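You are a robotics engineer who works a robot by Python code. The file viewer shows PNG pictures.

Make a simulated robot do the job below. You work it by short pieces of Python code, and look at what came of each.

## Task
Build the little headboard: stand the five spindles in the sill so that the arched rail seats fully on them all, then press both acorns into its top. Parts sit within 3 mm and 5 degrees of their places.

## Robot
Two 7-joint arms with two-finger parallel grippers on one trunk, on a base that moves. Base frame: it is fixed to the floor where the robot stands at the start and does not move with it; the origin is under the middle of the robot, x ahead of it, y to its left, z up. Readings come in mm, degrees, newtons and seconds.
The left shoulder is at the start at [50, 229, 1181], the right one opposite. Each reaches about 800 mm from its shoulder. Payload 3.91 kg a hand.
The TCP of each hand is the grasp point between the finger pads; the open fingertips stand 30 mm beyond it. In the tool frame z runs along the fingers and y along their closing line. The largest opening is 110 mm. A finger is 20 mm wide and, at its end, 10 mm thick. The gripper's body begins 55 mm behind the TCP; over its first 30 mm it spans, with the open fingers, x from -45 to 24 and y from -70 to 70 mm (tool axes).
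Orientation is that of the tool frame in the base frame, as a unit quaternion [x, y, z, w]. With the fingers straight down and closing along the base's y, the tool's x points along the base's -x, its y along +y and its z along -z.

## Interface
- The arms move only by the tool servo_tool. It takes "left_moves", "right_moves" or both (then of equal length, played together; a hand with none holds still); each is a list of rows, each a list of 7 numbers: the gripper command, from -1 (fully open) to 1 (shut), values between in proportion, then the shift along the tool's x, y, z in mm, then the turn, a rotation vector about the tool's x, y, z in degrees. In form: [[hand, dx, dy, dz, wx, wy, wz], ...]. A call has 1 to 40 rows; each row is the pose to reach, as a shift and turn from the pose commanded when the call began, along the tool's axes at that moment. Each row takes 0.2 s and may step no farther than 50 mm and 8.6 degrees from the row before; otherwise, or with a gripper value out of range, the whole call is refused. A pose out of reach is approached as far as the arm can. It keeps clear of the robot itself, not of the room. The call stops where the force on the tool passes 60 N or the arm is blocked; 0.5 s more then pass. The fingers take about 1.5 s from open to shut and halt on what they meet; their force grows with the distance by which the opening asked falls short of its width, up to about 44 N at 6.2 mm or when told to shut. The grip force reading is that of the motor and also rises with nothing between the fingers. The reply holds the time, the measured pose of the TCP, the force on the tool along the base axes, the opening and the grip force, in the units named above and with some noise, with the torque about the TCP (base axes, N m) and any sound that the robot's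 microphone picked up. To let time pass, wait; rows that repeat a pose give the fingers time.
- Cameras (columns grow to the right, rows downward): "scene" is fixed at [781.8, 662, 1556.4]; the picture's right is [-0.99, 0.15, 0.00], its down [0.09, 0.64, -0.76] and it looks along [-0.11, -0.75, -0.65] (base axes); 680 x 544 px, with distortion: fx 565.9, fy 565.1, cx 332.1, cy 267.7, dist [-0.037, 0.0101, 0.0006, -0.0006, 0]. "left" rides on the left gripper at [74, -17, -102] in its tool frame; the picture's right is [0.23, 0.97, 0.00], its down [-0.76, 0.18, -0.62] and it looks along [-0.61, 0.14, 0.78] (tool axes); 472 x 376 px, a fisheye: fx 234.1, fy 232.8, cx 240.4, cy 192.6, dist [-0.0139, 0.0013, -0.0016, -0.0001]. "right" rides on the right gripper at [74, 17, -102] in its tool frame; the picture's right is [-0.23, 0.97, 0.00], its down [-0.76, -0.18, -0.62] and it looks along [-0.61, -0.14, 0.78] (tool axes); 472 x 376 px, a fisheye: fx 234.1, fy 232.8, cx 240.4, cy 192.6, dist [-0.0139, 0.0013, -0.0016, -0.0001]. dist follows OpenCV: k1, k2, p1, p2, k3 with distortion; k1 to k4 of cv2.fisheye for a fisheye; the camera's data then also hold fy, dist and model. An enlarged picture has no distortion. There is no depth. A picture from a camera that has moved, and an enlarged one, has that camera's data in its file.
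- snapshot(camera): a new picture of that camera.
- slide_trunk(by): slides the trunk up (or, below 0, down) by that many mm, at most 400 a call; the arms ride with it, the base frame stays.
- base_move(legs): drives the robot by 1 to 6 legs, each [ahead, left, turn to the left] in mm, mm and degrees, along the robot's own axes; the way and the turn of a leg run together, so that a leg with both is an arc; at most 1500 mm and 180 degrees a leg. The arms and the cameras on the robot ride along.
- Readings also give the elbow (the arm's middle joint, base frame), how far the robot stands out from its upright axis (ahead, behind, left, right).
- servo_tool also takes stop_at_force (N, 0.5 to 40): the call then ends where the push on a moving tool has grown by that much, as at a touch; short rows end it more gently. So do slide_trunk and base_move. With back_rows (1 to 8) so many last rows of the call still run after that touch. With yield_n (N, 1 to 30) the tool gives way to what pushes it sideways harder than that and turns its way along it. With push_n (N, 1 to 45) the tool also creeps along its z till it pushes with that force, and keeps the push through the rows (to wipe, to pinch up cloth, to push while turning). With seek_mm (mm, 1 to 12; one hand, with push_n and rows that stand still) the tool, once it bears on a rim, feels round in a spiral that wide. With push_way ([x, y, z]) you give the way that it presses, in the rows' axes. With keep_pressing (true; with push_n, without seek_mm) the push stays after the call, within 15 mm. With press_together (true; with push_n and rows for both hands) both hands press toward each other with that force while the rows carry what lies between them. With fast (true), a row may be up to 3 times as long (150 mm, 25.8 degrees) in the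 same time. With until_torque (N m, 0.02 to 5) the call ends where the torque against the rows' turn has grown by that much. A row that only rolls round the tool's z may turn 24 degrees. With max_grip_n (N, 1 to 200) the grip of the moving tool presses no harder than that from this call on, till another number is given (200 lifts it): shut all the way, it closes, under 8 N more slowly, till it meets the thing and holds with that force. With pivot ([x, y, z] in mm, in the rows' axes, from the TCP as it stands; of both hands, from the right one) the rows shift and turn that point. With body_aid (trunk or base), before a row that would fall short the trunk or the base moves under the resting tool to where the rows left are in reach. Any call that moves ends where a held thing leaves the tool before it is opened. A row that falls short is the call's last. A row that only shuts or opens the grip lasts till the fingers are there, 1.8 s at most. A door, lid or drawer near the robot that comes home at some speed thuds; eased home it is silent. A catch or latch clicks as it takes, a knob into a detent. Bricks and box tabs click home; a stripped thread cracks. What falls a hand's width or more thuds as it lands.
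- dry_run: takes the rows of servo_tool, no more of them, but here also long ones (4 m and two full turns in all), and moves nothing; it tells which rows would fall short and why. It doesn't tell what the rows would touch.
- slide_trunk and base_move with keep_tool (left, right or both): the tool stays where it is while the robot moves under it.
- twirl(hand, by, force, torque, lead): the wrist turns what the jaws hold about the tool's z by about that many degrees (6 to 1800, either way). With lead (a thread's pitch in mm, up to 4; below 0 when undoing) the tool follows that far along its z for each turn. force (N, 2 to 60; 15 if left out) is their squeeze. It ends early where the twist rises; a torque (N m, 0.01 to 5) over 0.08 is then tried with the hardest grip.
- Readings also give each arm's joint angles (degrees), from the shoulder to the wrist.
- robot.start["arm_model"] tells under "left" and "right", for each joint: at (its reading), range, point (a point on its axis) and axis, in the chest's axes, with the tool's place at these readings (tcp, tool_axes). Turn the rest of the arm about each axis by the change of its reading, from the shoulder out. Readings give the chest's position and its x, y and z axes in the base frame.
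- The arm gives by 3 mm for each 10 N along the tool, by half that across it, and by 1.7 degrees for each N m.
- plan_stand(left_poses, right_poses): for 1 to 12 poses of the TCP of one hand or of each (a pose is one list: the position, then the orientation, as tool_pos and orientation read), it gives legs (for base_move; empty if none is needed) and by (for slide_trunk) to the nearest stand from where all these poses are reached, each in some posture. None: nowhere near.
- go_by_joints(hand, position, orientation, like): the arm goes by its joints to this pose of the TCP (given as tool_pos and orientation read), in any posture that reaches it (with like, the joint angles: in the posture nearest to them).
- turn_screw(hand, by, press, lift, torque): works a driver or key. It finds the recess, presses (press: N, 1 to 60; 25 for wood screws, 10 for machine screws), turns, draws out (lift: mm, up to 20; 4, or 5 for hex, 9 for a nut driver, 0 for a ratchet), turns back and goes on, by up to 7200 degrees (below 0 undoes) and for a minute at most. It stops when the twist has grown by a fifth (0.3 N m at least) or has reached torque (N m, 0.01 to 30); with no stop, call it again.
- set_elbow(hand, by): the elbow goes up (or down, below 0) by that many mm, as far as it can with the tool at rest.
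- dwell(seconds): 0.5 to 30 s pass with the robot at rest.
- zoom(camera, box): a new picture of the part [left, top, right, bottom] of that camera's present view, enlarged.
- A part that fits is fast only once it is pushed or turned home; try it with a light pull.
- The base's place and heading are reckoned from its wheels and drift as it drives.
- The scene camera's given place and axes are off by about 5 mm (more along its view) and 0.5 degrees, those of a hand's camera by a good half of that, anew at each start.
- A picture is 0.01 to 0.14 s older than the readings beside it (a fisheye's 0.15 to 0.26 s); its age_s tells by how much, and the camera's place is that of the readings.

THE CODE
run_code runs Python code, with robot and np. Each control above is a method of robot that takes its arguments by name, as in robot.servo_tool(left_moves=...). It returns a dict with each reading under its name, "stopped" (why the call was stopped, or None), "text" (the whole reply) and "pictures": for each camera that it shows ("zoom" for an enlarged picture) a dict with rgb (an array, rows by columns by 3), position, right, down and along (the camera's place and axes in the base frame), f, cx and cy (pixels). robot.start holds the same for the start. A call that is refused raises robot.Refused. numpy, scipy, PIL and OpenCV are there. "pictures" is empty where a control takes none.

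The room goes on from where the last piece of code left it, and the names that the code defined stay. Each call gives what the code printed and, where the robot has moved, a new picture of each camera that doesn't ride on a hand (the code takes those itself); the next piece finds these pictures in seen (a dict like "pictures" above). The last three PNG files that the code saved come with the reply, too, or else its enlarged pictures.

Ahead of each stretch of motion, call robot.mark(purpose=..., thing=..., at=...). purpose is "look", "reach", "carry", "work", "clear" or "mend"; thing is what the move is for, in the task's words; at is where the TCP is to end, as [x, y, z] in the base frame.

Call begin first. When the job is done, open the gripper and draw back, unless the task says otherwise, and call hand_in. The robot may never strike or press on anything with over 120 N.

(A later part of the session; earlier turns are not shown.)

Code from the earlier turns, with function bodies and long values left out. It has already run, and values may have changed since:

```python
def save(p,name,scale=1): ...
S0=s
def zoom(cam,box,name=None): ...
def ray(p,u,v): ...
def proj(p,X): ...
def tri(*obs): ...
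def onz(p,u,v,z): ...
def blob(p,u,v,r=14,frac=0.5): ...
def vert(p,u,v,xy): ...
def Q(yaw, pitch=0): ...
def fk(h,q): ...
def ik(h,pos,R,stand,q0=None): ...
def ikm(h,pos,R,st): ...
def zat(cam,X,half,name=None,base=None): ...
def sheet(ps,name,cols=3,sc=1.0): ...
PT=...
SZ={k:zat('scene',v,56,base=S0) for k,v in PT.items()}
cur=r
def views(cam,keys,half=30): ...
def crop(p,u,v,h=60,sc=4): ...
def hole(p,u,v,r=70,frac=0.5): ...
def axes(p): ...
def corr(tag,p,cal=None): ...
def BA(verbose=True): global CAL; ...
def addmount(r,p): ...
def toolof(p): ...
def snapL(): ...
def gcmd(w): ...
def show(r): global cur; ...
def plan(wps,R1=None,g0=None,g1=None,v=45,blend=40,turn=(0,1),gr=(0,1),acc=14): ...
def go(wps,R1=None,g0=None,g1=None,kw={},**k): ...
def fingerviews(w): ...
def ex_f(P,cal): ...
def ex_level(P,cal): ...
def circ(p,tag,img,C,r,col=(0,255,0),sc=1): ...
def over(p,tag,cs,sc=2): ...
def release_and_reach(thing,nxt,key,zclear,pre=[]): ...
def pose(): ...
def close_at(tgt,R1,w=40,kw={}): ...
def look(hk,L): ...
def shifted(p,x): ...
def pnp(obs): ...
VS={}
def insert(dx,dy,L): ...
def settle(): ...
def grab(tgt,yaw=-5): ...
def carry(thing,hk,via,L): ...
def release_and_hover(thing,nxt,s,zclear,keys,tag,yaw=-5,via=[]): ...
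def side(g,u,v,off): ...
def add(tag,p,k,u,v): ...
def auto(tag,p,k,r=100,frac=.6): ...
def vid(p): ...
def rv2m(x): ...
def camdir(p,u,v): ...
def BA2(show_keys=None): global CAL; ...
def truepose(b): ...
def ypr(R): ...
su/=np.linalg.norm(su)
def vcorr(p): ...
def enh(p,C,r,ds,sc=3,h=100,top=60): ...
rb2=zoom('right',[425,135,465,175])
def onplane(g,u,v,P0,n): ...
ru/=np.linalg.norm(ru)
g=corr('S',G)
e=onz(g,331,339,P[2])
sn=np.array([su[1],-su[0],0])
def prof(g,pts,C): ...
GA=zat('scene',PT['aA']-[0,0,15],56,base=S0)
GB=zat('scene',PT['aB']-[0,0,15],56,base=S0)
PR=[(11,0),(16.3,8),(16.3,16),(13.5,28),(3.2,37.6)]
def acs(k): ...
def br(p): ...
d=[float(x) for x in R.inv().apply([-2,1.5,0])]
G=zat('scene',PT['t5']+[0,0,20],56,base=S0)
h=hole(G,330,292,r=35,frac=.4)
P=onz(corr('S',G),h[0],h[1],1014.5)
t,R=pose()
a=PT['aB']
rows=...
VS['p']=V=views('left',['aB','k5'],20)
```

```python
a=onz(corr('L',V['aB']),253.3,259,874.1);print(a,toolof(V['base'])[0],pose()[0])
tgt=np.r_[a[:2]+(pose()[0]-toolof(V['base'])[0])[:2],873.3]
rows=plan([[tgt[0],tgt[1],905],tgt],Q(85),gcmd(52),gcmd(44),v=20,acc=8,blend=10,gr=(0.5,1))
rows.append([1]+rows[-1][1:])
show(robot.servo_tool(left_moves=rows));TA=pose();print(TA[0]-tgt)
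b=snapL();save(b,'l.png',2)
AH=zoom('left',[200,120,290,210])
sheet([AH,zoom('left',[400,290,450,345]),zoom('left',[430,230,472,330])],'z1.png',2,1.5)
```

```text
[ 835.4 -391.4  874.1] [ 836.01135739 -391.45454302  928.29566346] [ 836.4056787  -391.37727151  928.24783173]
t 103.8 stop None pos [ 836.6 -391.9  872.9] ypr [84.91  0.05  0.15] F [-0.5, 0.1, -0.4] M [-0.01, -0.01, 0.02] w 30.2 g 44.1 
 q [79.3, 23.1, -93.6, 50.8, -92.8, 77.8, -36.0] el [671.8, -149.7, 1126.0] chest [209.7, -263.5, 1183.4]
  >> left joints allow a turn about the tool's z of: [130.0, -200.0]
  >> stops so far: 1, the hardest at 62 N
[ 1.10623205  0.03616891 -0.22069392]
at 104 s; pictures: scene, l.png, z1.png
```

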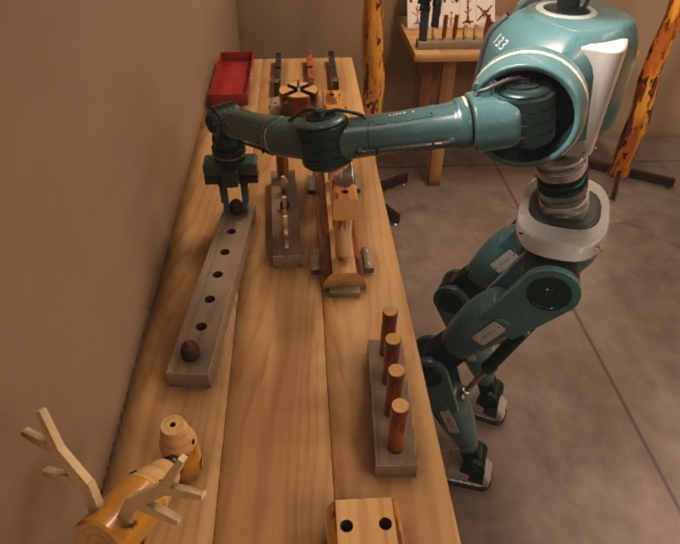

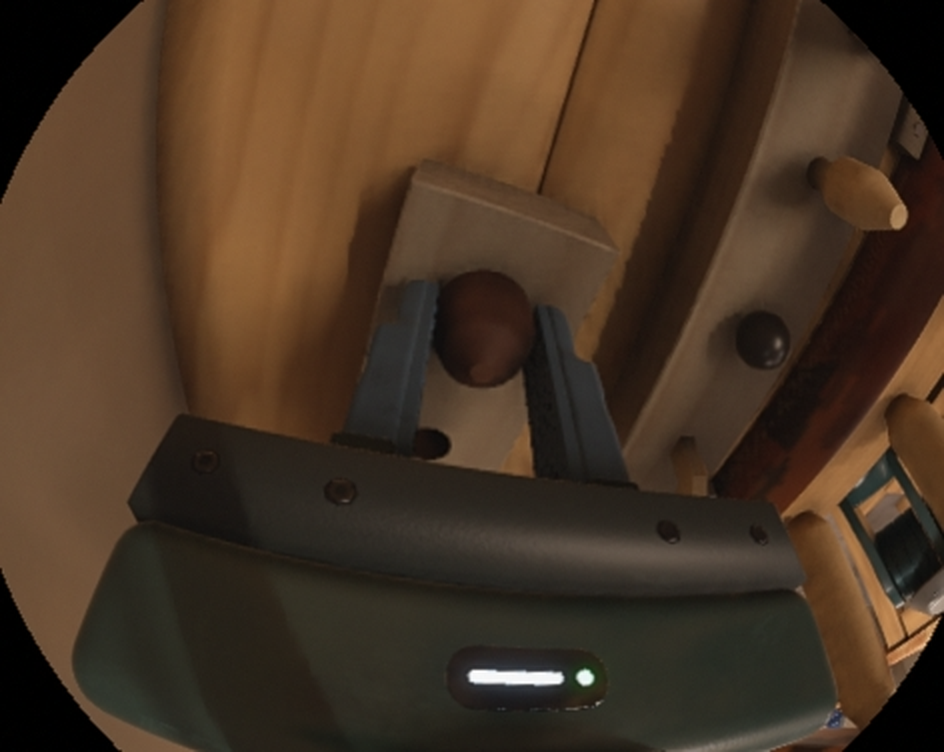

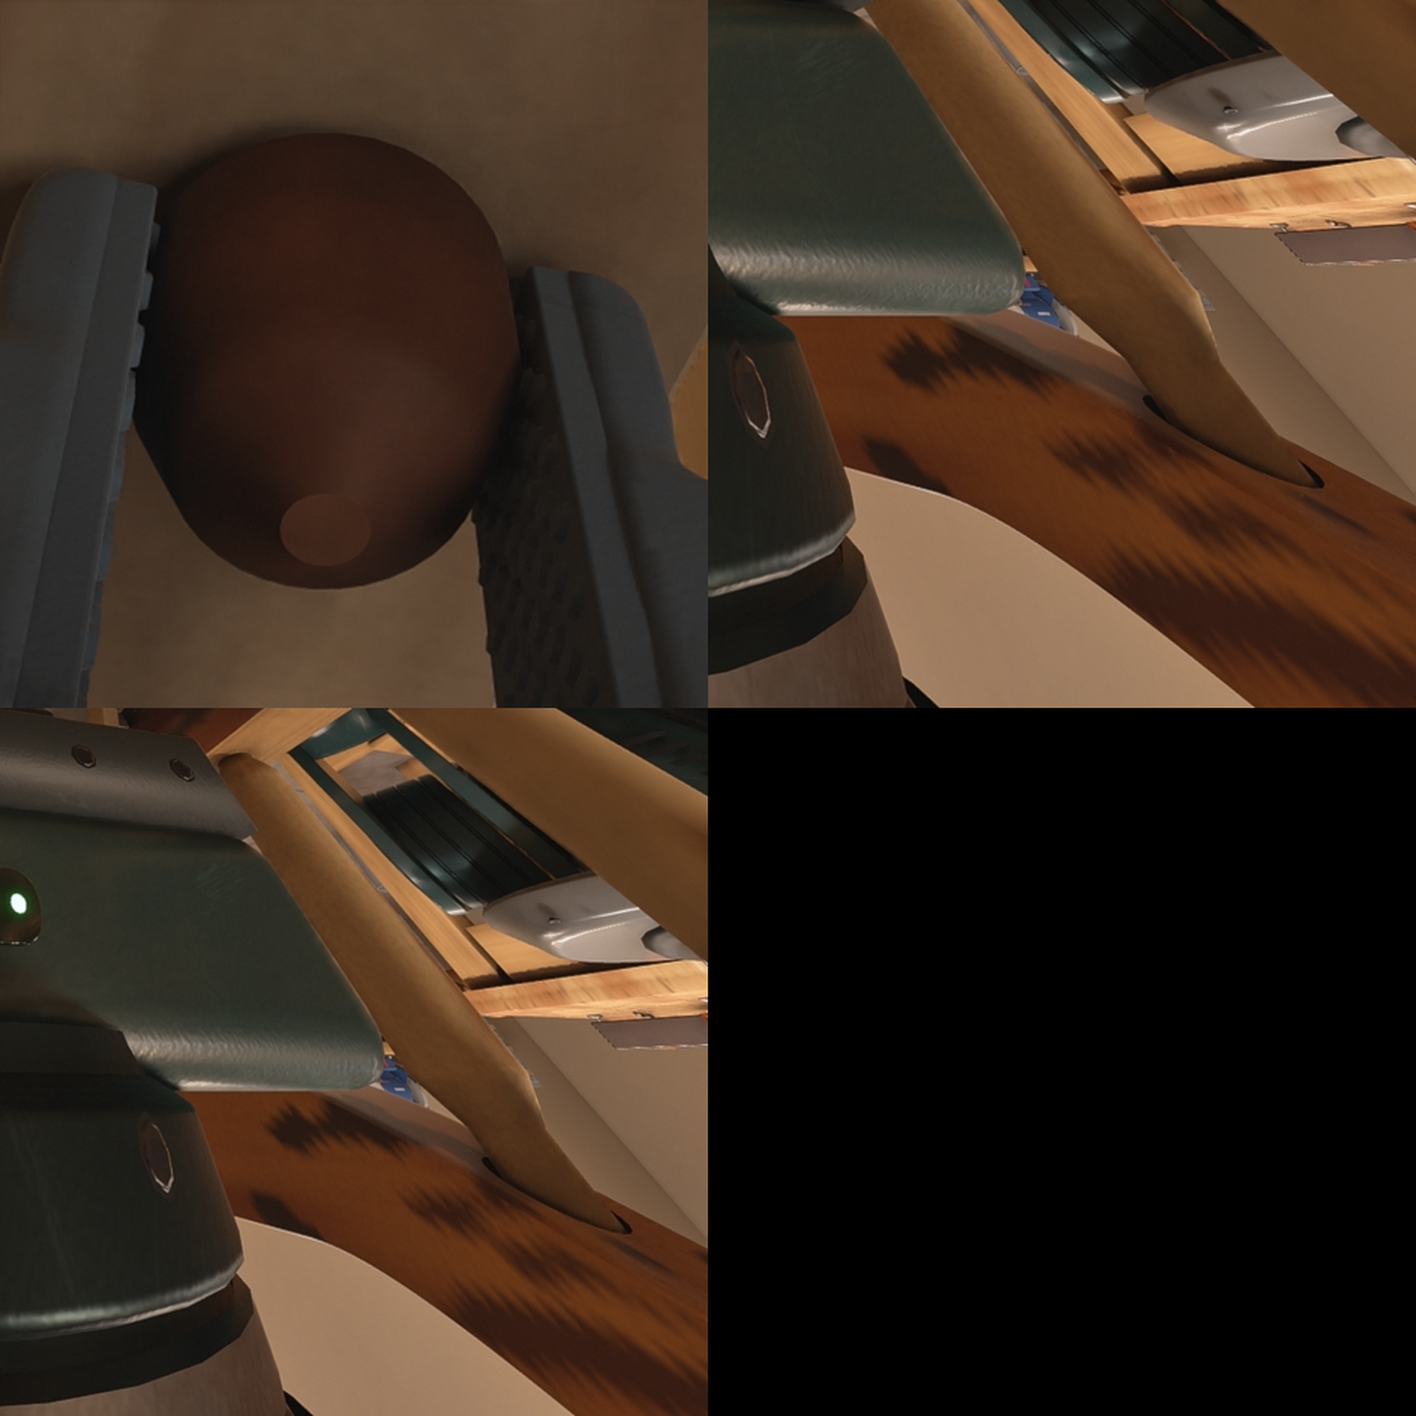

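```python
PT['q1']=np.r_[(PT['h3']-su*209.8+sn*0.5)[:2],1014.5];PT['q2']=np.r_[(PT['h3']+su*209.8+sn*0.5)[:2],1014.5]
G=zat('scene',PT['q1'],56,base=S0);im1=over(G,'S',[(PT['q1'],6.1)],3)[500:1100,700:1300]
t,R=pose();q=PT['q1']
robot.mark(purpose='carry',thing='acorn',at=[float(q[0]),float(q[1]),1050.])
go([[t[0],t[1],1000],[700,-520,1125],[q[0],q[1],1125],[q[0],q[1],1092]],None,1,blend=[70,70,28],acc=11);settle()
AH2=zoom('left',[200,120,290,210]);AV=zoom('left',[200,100,290,190])
t,R=pose();RV=zoom('right',[430,170,472,235])
sheet([AH,AH2,over(AV,'L',[(q,6.1)],1),RV,im1[:472,100:572]],'z1.png',3)
save(snapL(),'l.png',2)
```

```text
t 107.2 stop None pos [ 595.9 -588.5 1091.2] ypr [84.9   0.12  0.04] F [0.3, 0.4, -1.2] M [0.02, -0.03, 0.0] w 30.2 g 43.8 
 q [100.6, -6.1, -87.4, 57.3, -81.8, 97.0, -0.2] el [604.2, -289.1, 1242.7] chest [210.9, -263.0, 1183.9]
  >> left joints allow a turn about the tool's z of: [170.0, -170.0]
  >> stops so far: 1, the hardest at 62 N
t 107.7 stop None pos [ 596.1 -588.4 1091.3] ypr [84.92  0.12  0.06] F [0.0, 0.5, 0.7] M [-0.02, 0.01, 0.04] w 30.2 g 44.0 
 q [100.6, -6.1, -87.4, 57.3, -81.8, 97.0, -0.2] el [604.2, -289.1, 1242.7] chest [210.8, -263.1, 1183.9]
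  >> stops so far: 1, the hardest at 62 N
at 108 s; pictures: scene, z1.png, l.png
```

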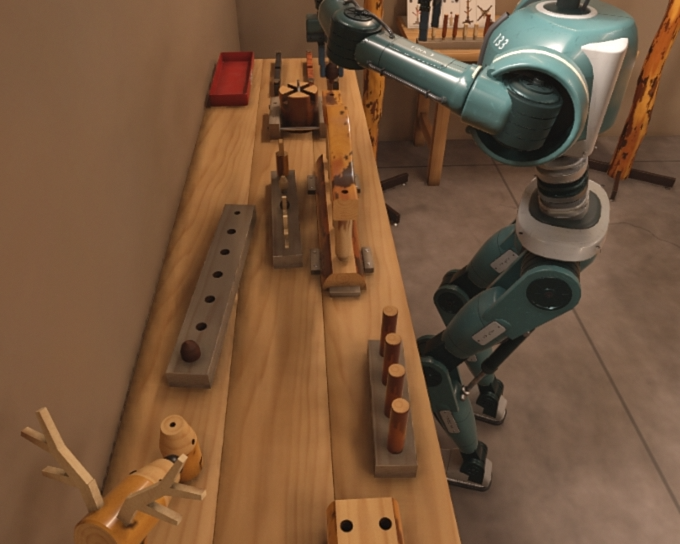

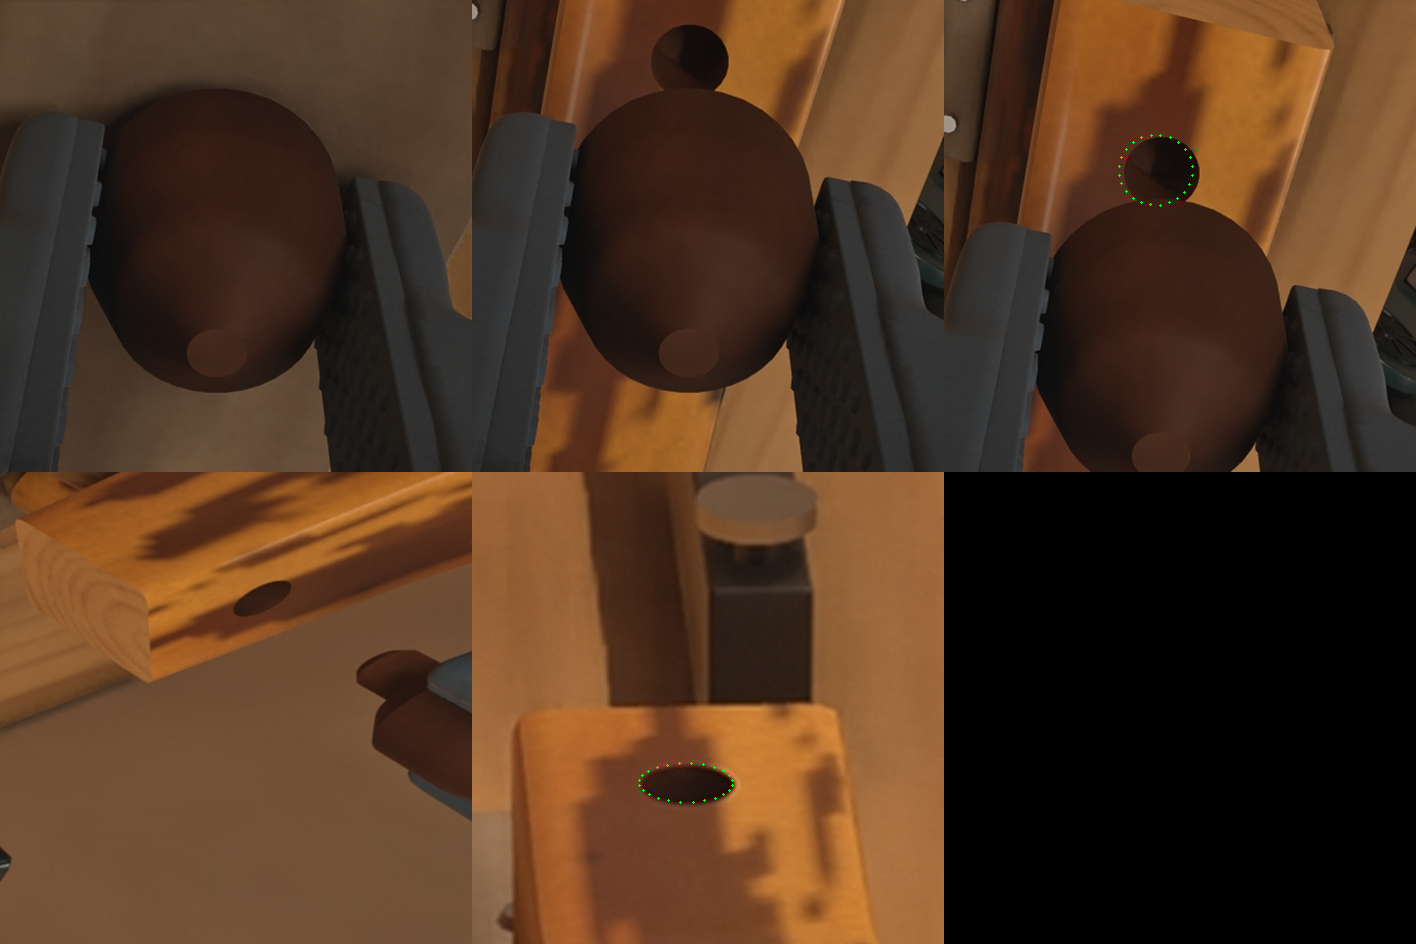

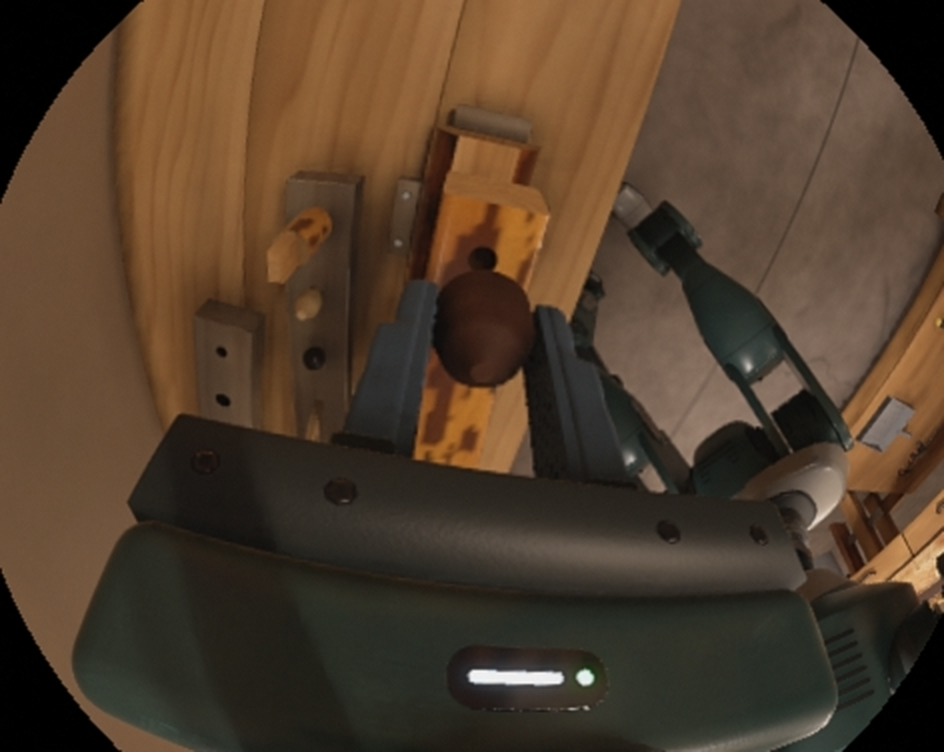

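```python
tc_,Rc_=toolof(AV);g=corr('L',AV)
H=onz(g,217.5,171.5,1014.5);T_=onz(corr('L',AH2),217,353,tc_[2]+1.1);print(tc_,H,T_,T_-H)
G=zat('scene',q+[0,0,35],56,base=S0)
z0=tc_[2]-36.5
save({'rgb':over(br(G),'S',[(q,6.1),(np.r_[q[:2],z0-14],6),(np.r_[q[:2],z0+7],16)],4)[550:1550,900:1900]},'z1.png')
RV=zoom('right',[450,185,472,215],'z2.png')
```

```text
[ 596.13419512 -588.44876747 1091.29364784] [ 595.2 -589.7 1014.5] [ 595.7 -589.6 1092.4] [ 0.5  0.1 77.9]
at 108 s; pictures: z1.png, z2.png
```

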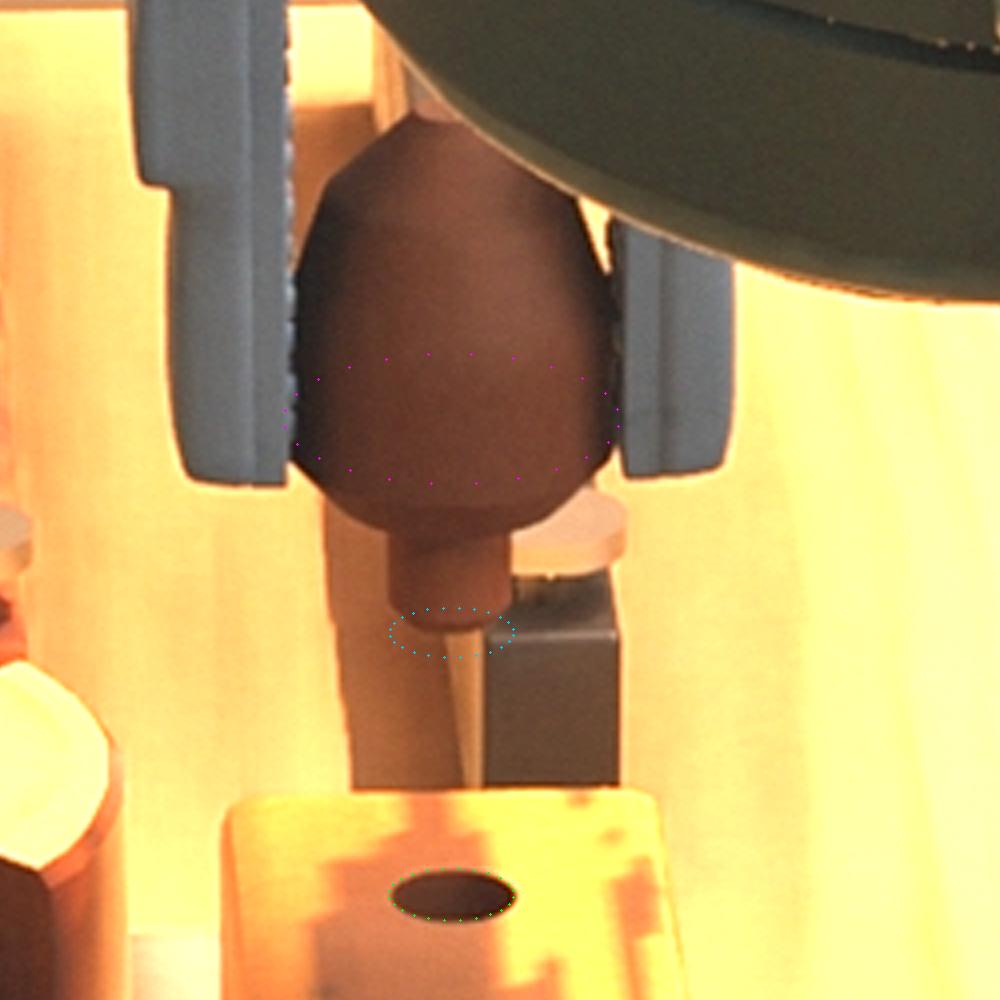

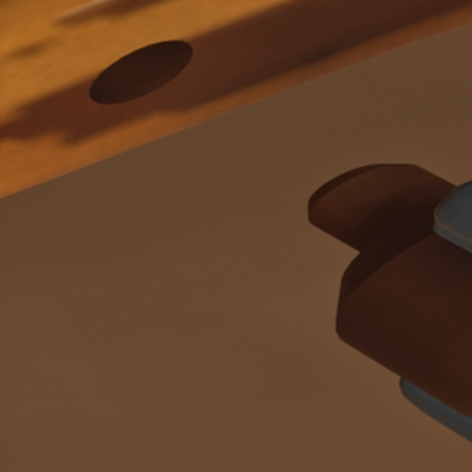

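```python
t,R=pose()
rows=[[1,*R.inv().apply([-0.4,-0.1,-z]),0,0,0] for z in (8,18,26,31,36,40,44,47)]
show(robot.servo_tool(left_moves=[[float(x) for x in r] for r in rows],stop_at_force=8))
def acview(q,name='z1.png'):
    G=zat('scene',q+[0,0,35],56,base=S0)
    return G,over(br(G),'S',[(q,6.1),(q+[0,0,36],3.2)],3)[500:1200,650:1350]
G1,i1=acview(q);sheet([i1,zoom('left',[200,120,290,210])],'z1.png')
```

```text
t 110.4 stop stopped in row 8 (left hand): the force on the tool changed by as much as was asked; the commanded pose now lies on the row's line, as far along as the tool got pos [ 595.5 -590.2 1050.8] ypr [84.92  0.07  0.05] F [0.9, 0.7, 1.4] M [0.02, 0.0, -0.03] w 30.2 g 43.9 
 q [96.9, -5.5, -89.6, 59.3, -83.9, 93.3, 0.7] el [609.7, -292.1, 1221.7] chest [210.7, -262.9, 1183.9]
  >> left joints allow a turn about the tool's z of: [170.0, -170.0]
  >> heard: snap
  >> stops so far: 1, the hardest at 62 N
  >> stopped in row 8 (left hand): the force on the tool changed by as much as was asked; the commanded pose now lies on the row's line, as far along as the tool got
at 110 s; pictures: scene, z1.png
```

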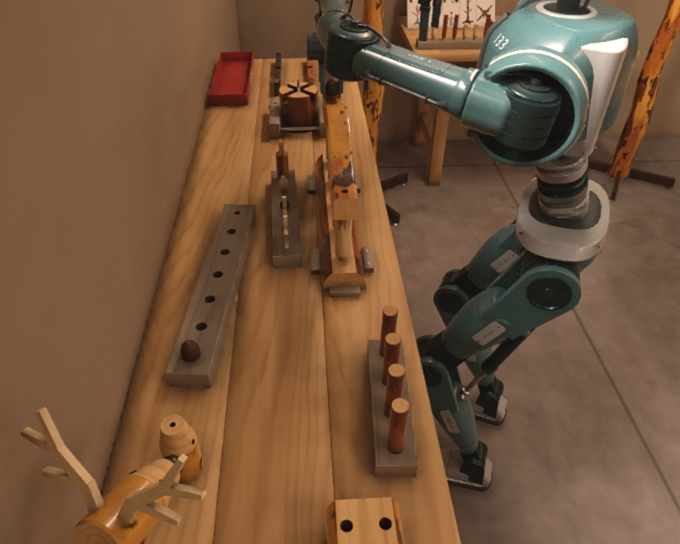

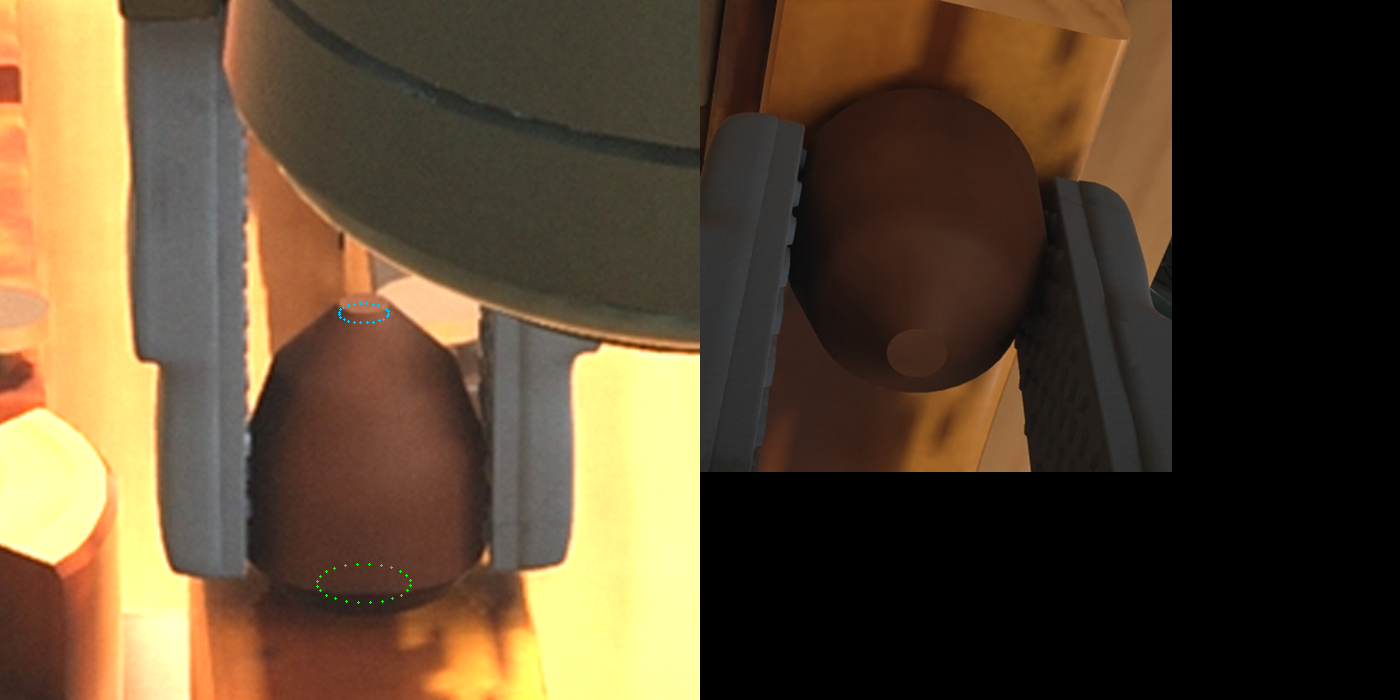

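```python
robot.mark(purpose='work',thing='acorn',at=[595.5,-590,1050.5])
show(robot.servo_tool(left_moves=[[1,0,0,z,0,0,0] for z in (3.5,6,6)]))
G2_,i2=acview(q)
show(robot.servo_tool(left_moves=[[1,0,0,z,0,0,0] for z in (-5,-9.5,-9.5,-9.5)]))
G3_,i3=acview(q);sheet([i2,i3],'z1.png')
```

```text
t 111.4 stop None pos [ 594.3 -591.  1050.2] ypr [84.94 -0.15  0.01] F [0.0, -0.8, 12.2] M [0.08, 0.0, 0.02] w 30.2 g 44.0 
 q [96.8, -5.7, -89.7, 59.1, -84.0, 93.2, 0.7] el [605.1, -291.7, 1220.7] chest [209.3, -261.9, 1185.0]
  >> left joints allow a turn about the tool's z of: [170.0, -170.0]
  >> stops so far: 1, the hardest at 62 N
t 112.3 stop None pos [ 594.5 -590.1 1052.2] ypr [84.9   0.12 -0.11] F [0.2, -0.2, -2.0] M [-0.11, 0.01, -0.01] w 30.2 g 44.1 
 q [97.1, -5.6, -89.5, 59.4, -83.8, 93.3, 0.8] el [605.8, -291.9, 1219.8] chest [211.6, -262.5, 1184.1]
  >> left joints allow a turn about the tool's z of: [170.0, -170.0]
  >> stops so far: 1, the hardest at 62 N
at 112 s; pictures: scene, z1.png
```

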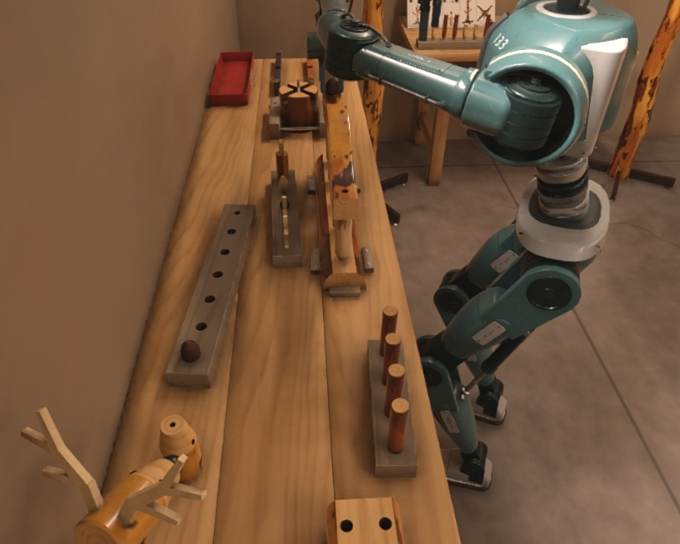

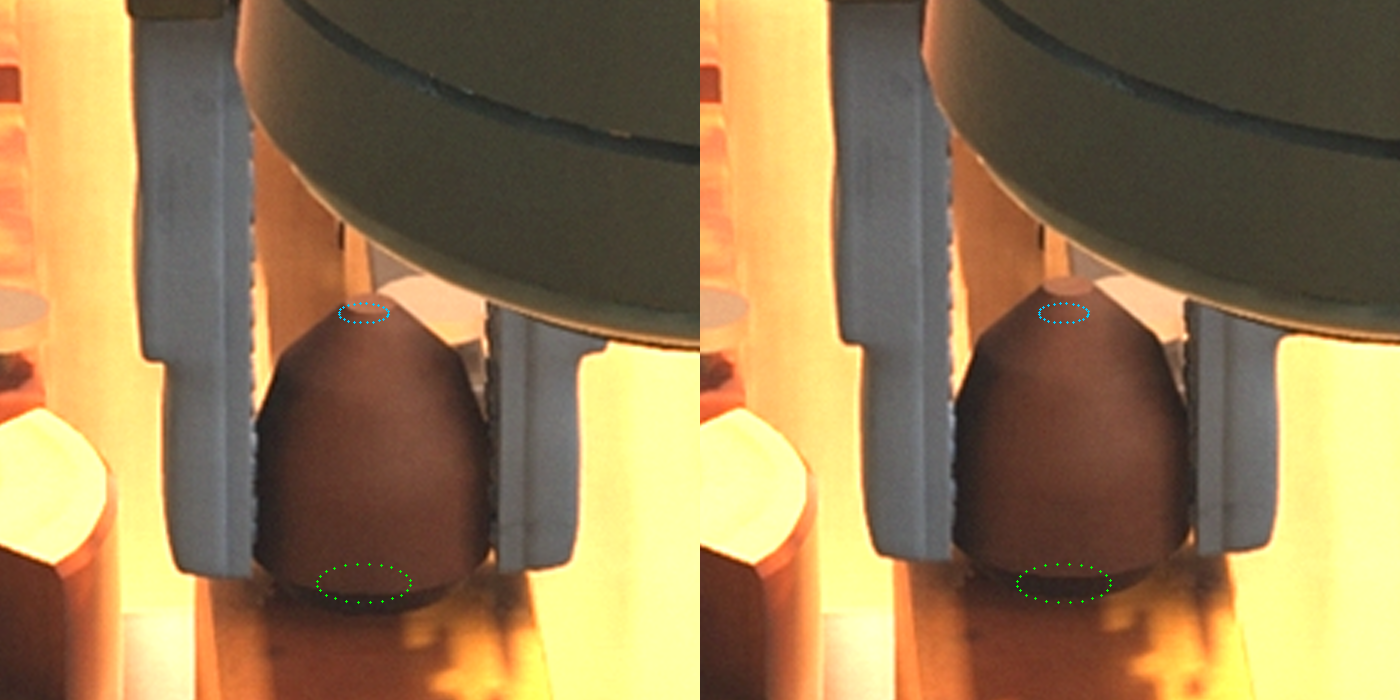

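```python
show(robot.servo_tool(left_moves=[[1,0,-0.5,3,0,0,0],[1,0,-0.5,5,0,0,0]]))
robot.mark(purpose='clear',thing='acorn',at=[595,-590,1110])
show(robot.servo_tool(left_moves=[[gcmd(52),0,0,0,0,0,0]]))
t,R=pose();a=PT['aA']
robot.mark(purpose='reach',thing='acorn',at=[float(a[0]),float(a[1]),873.])
rows=plan([[t[0],t[1],1125],[780,-260,1105],[a[0],a[1],1000],[a[0],a[1],930]],Q(85),gcmd(52),blend=[28,80,50],acc=11)
dr=robot.dry_run(left_moves=rows)['text'];print(len(rows),dr);assert 'every row is in reach' in dr
show(robot.servo_tool(left_moves=rows));settle()
VS['q']=V=views('left',['aA'],20)
sheet([over(br(V['aA']),'L',acs('aA'),1),acview(q)[1]],'z1.png');save(V['base'],'l.png',2)
```

```text
t 113.0 stop None pos [ 595.7 -590.8 1049.5] ypr [85.05 -0.    0.05] F [-0.3, -0.4, 1.2] M [0.07, 0.01, 0.01] w 30.2 g 44.0 
 q [96.9, -5.5, -89.7, 59.3, -83.9, 93.3, 0.7] el [604.9, -288.5, 1221.5] chest [211.3, -262.3, 1184.3]
  >> left joints allow a turn about the tool's z of: [170.0, -170.0]
  >> stops so far: 1, the hardest at 62 N
t 113.8 stop None pos [ 595.5 -589.7 1048.9] ypr [85.01 -0.01  0.08] F [0.6, 1.0, -0.2] M [0.0, 0.01, 0.01] w 52.0 g 0.1 
 q [96.8, -5.5, -89.7, 59.4, -83.9, 93.2, 0.8] el [608.2, -290.0, 1219.1] chest [211.4, -262.4, 1184.2]
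  >> left joints allow a turn about the tool's z of: [170.0, -170.0]
  >> stops so far: 1, the hardest at 62 N
23 every row is in reach
t 118.7 stop None pos [921.9  17.8 929.3] ypr [84.97  0.07 -0.  ] F [-0.2, 0.7, -0.9] M [0.02, 0.03, 0.01] w 52.0 g 0.1 
 q [81.9, 66.9, -91.3, 51.3, -87.0, 81.3, -80.1] el [628.1, 75.4, 1164.2] chest [210.6, -262.4, 1184.5]
  >> left joints allow a turn about the tool's z of: [90.0, -250.0]
  >> stops so far: 1, the hardest at 62 N
t 119.2 stop None pos [922.   17.6 929.5] ypr [84.96 -0.   -0.  ] F [1.1, 0.1, -0.1] M [0.04, 0.0, 0.0] w 52.0 g 0.0 
 q [81.9, 66.9, -91.3, 51.4, -87.1, 81.2, -80.0] el [628.1, 75.4, 1164.2] chest [210.6, -262.4, 1184.5]
  >> stops so far: 1, the hardest at 62 N
at 119 s; pictures: scene, z1.png, l.png
```

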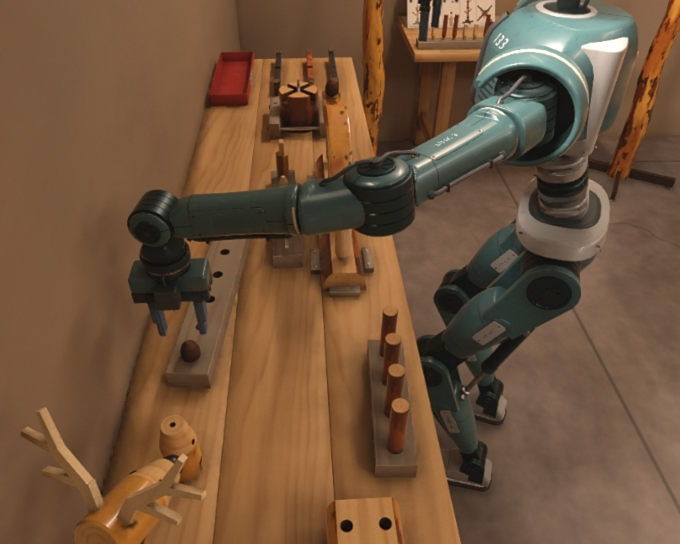

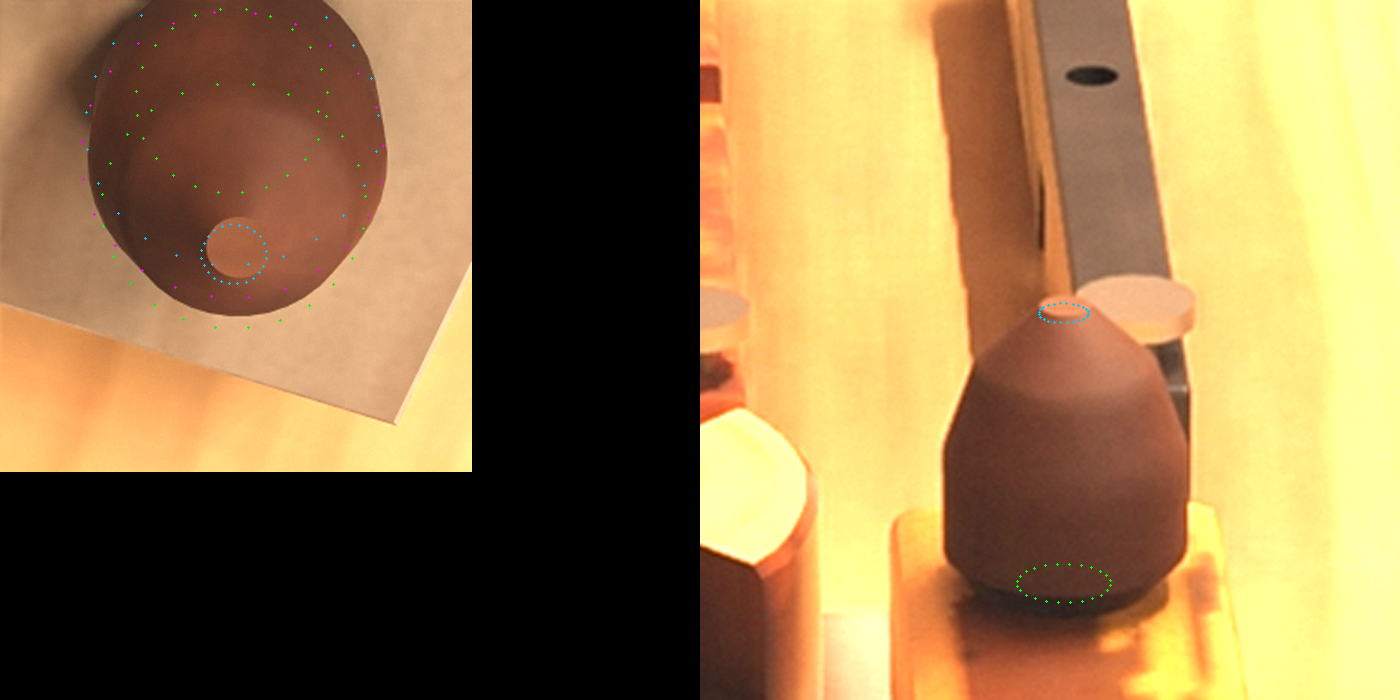

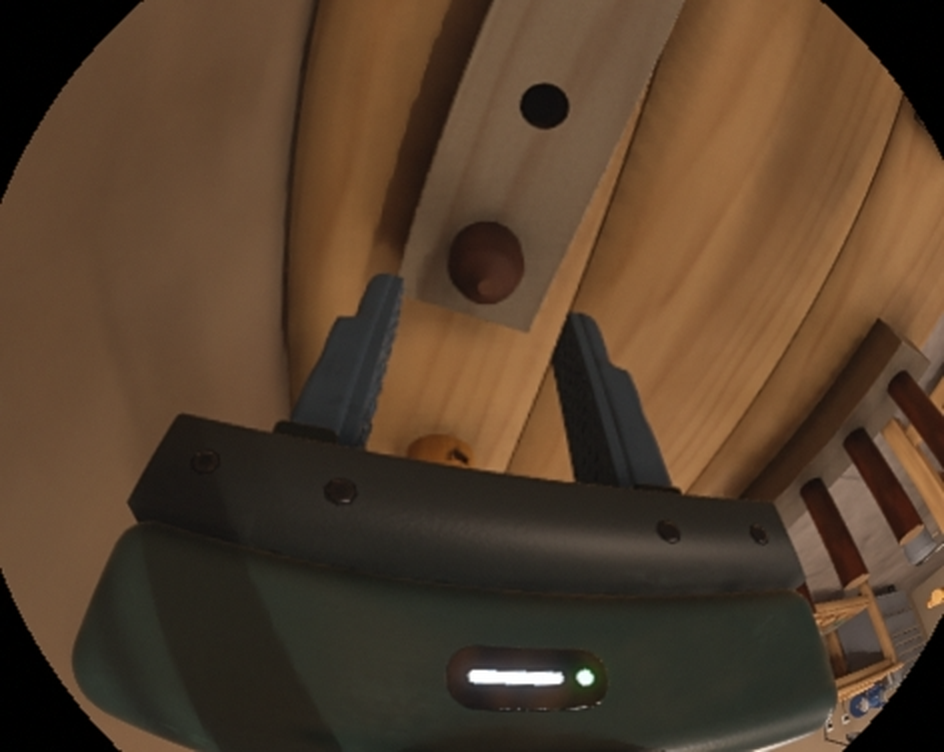

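```python
a=onz(corr('L',V['aA']),239,247,874.1);print(a)
tgt=np.r_[a[:2]+(pose()[0]-toolof(V['base'])[0])[:2],873.3]
rows=plan([[tgt[0],tgt[1],905],tgt],Q(85),gcmd(52),gcmd(44),v=20,acc=8,blend=10,gr=(0.5,1))
rows.append([1]+rows[-1][1:])
show(robot.servo_tool(left_moves=rows));TA=pose();print(TA[0]-tgt)
assert 28<cur['left_gripper_width']<33 and np.linalg.norm(cur['left_ft_force'])<6 and np.linalg.norm(TA[0]-tgt)<3.5
BH=zoom('left',[200,120,290,210])
t,R=pose();q=PT['q2']
robot.mark(purpose='carry',thing='acorn',at=[float(q[0]),float(q[1]),1050.])
rows=plan([[t[0],t[1],990],[730,-107,1120],[q[0],q[1],1120],[q[0],q[1],1090]],None,1,blend=[70,60,26],acc=11)
dr=robot.dry_run(left_moves=rows)['text'];print(len(rows),dr);assert 'every row is in reach' in dr
show(robot.servo_tool(left_moves=rows));settle()
BH2=zoom('left',[200,120,290,210])
sheet([BH,over(BH2,'L',[(q,6.1)],1)],'z1.png',3)
tc_,Rc_=toolof(BH2);z0=tc_[2]-(TA[0][2]-836.5)
G=zat('scene',q+[0,0,35],56,base=S0)
save({'rgb':over(br(G),'S',[(q,6.1),(np.r_[q[:2],z0-10.5],6),(np.r_[q[:2],z0+7],16)],2)},'z2.png')
```

```text
[919.5  18.4 874.1]
t 121.3 stop None pos [919.4  19.1 874.3] ypr [84.99  0.07  0.05] F [0.6, 0.7, -0.6] M [0.0, 0.03, 0.01] w 30.1 g 44.1 
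 q [74.6, 64.4, -91.4, 47.7, -84.5, 74.3, -81.7] el [634.2, 67.1, 1145.7] chest [210.5, -262.5, 1184.5]
  >> left joints allow a turn about the tool's z of: [90.0, -250.0]
  >> stops so far: 1, the hardest at 62 N
[-0.68887349  0.18524328  0.8387544 ]
15 every row is in reach
t 124.8 stop None pos [ 634.7 -171.2 1092.7] ypr [84.84  0.18  0.18] F [0.4, 0.9, -0.4] M [0.02, 0.02, 0.01] w 30.1 g 43.4 
 q [102.1, 76.3, -81.5, 130.3, -74.3, 103.5, -8.3] el [598.5, 118.3, 1206.8] chest [209.4, -263.1, 1183.6]
  >> left joints allow a turn about the tool's z of: [160.0, -180.0]
  >> stops so far: 1, the hardest at 62 N
t 125.3 stop None pos [ 634.7 -171.  1092.4] ypr [84.83  0.15  0.15] F [-0.3, 0.3, -0.8] M [0.01, 0.0, 0.0] w 30.1 g 44.0 
 q [102.1, 76.4, -81.5, 130.3, -74.3, 103.5, -8.3] el [598.5, 118.3, 1206.8] chest [209.4, -263.1, 1183.6]
  >> stops so far: 1, the hardest at 62 N
at 125 s; pictures: scene, z1.png, z2.png
```

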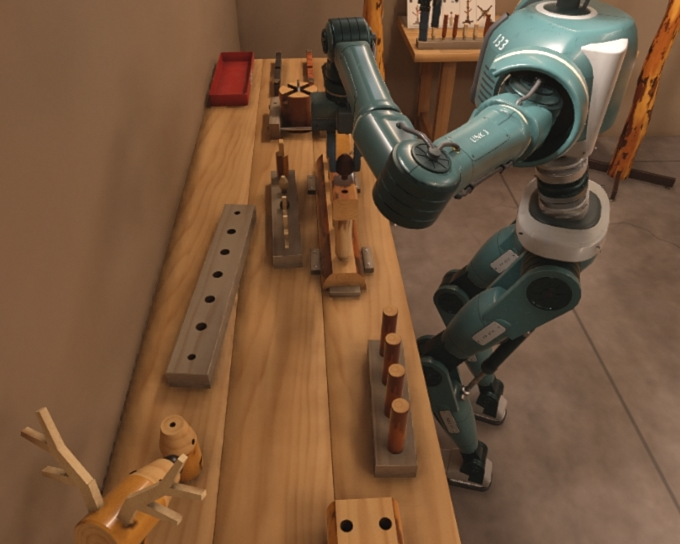

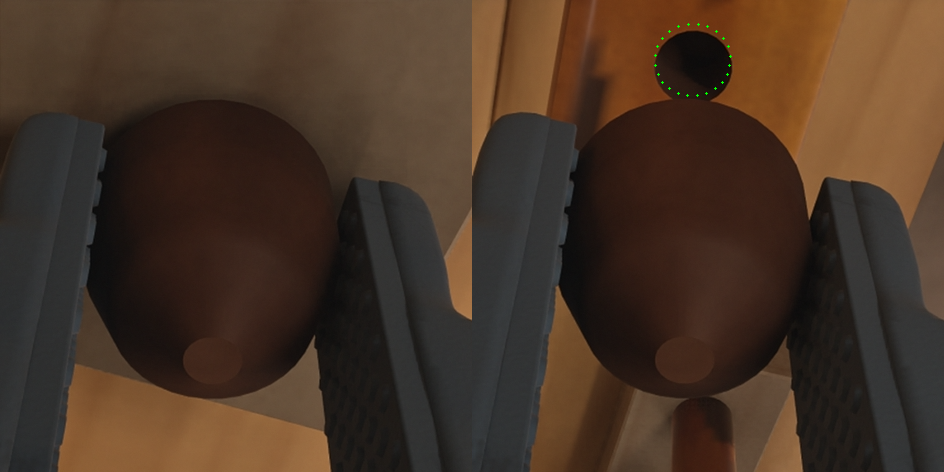

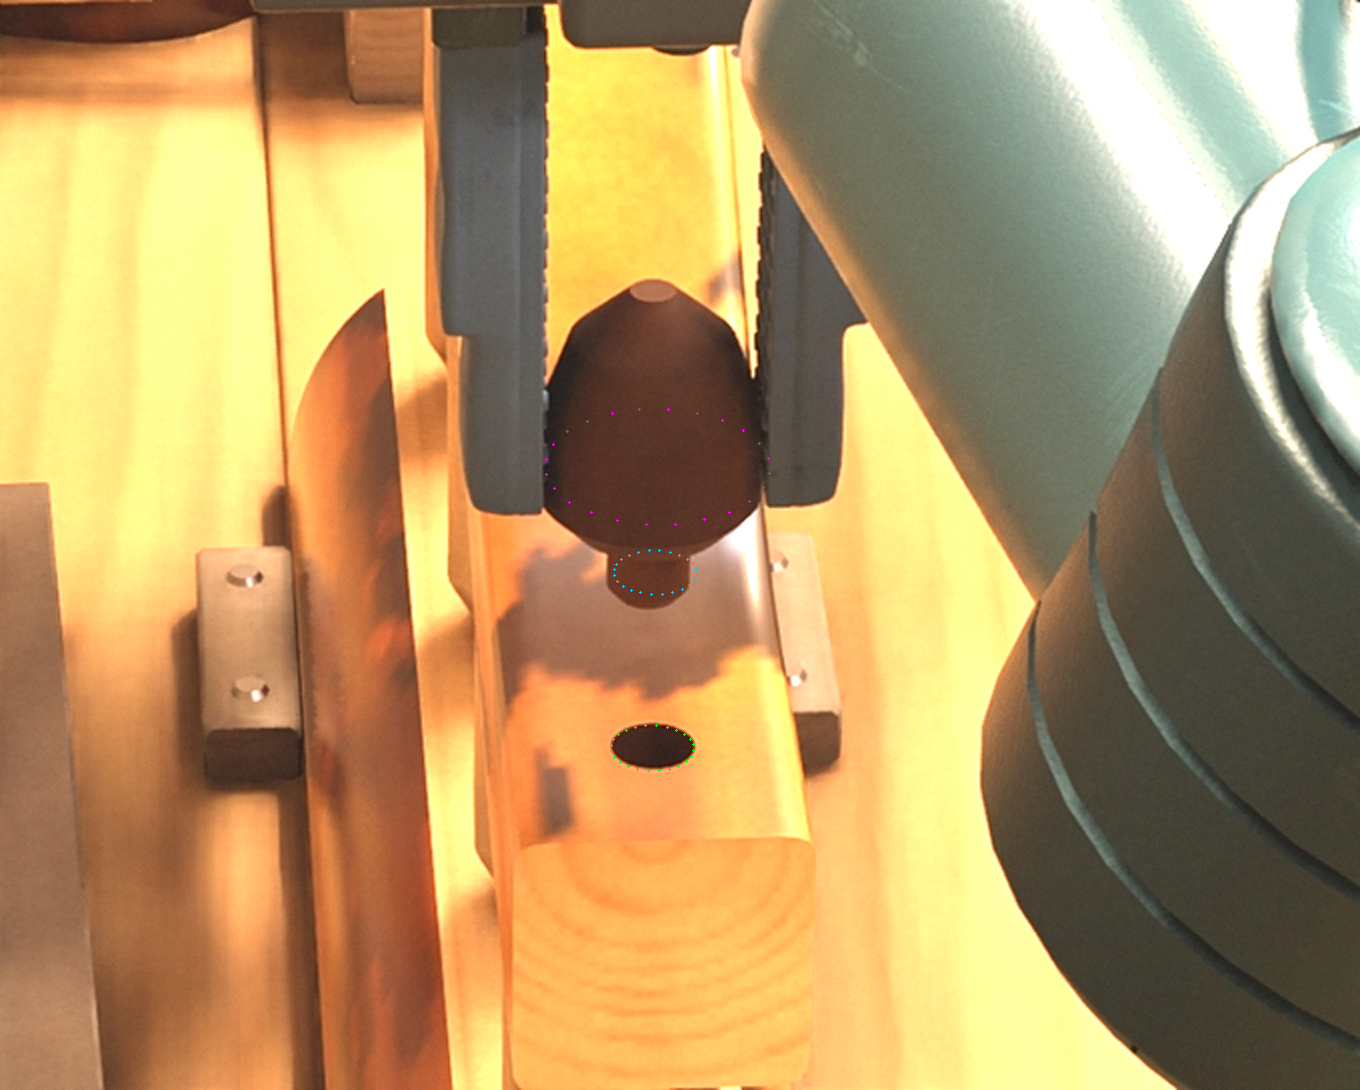

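```python
g=corr('L',BH2);gs=corr('S',G)
H=tri((g,221.5,67.5),(gs,326.3,372.5));T_=tri((g,212.5,360),(gs,326,145));print(H,T_)
d=H[0]-T_[0];print(d);assert np.linalg.norm(d[:2])<3
t,R=pose()
robot.mark(purpose='work',thing='acorn',at=[float(q[0]),float(q[1]),1051.])
rows=[[1,*R.inv().apply([d[0],d[1],-z]),0,0,0] for z in (8,17,24,29,34,38,42,46,50)]
show(robot.servo_tool(left_moves=[[float(x) for x in r] for r in rows],stop_at_force=13))
G1,i1=acview(q);sheet([i1,zoom('left',[200,120,290,210])],'z1.png')
```

```text
(array([ 633. , -170.9, 1015.4]), [0.1, 0.1]) (array([ 634.5, -169.4, 1091.2]), [0.2, 0.2])
[ -1.5  -1.5 -75.8]
t 128.0 stop stopped in row 9 (left hand): the force on the tool changed by as much as was asked; the commanded pose now lies on the row's line, as far along as the tool got pos [ 630.2 -173.2 1052.1] ypr [84.91 -0.04  0.11] F [0.2, -0.9, 2.6] M [0.01, -0.02, 0.0] w 30.1 g 44.3 
 q [96.6, 77.9, -83.9, 133.0, -80.3, 98.3, -8.5] el [595.3, 121.5, 1195.9] chest [209.1, -263.1, 1183.4]
  >> left joints allow a turn about the tool's z of: [160.0, -180.0]
  >> heard: snap
  >> stops so far: 1, the hardest at 62 N
  >> stopped in row 9 (left hand): the force on the tool changed by as much as was asked; the commanded pose now lies on the row's line, as far along as the tool got
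at 128 s; pictures: scene, z1.png
```

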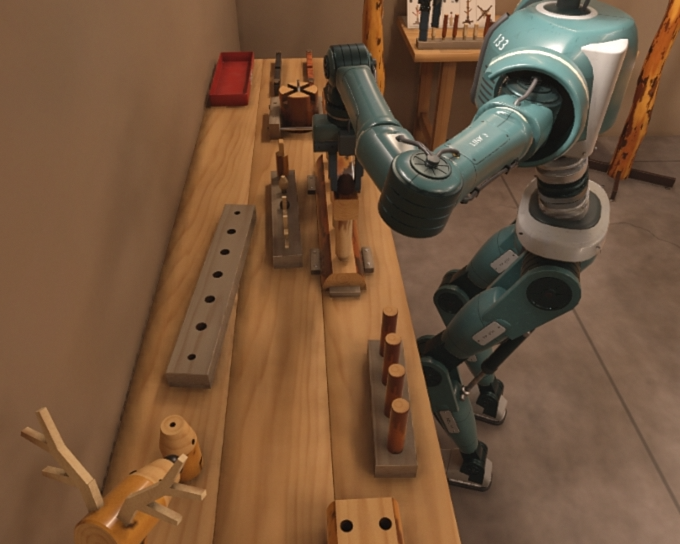

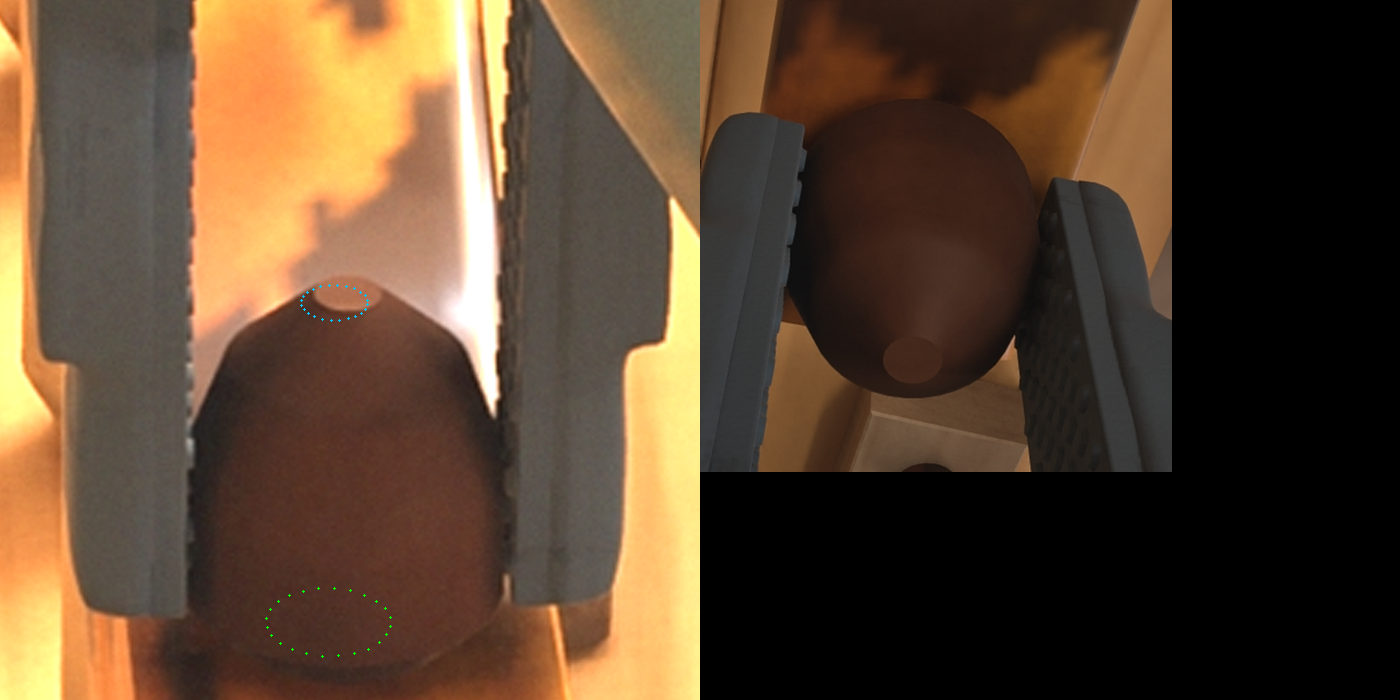

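```python
show(robot.servo_tool(left_moves=[[1,0,-0.8,-4,0,0,0]]*3))
G3_,i3=acview(q);sheet([G1,G3_],'z1.png')
```

```text
t 128.6 stop None pos [ 631.5 -171.7 1053.5] ypr [84.94  0.05  0.35] F [0.0, 0.6, -2.5] M [0.15, -0.02, -0.01] w 30.1 g 43.9 
 q [96.8, 77.7, -83.6, 132.8, -79.9, 98.8, -8.3] el [594.7, 122.9, 1193.8] chest [209.6, -263.1, 1183.5]
  >> left joints allow a turn about the tool's z of: [160.0, -180.0]
  >> stops so far: 1, the hardest at 62 N
at 129 s; pictures: scene, z1.png
```

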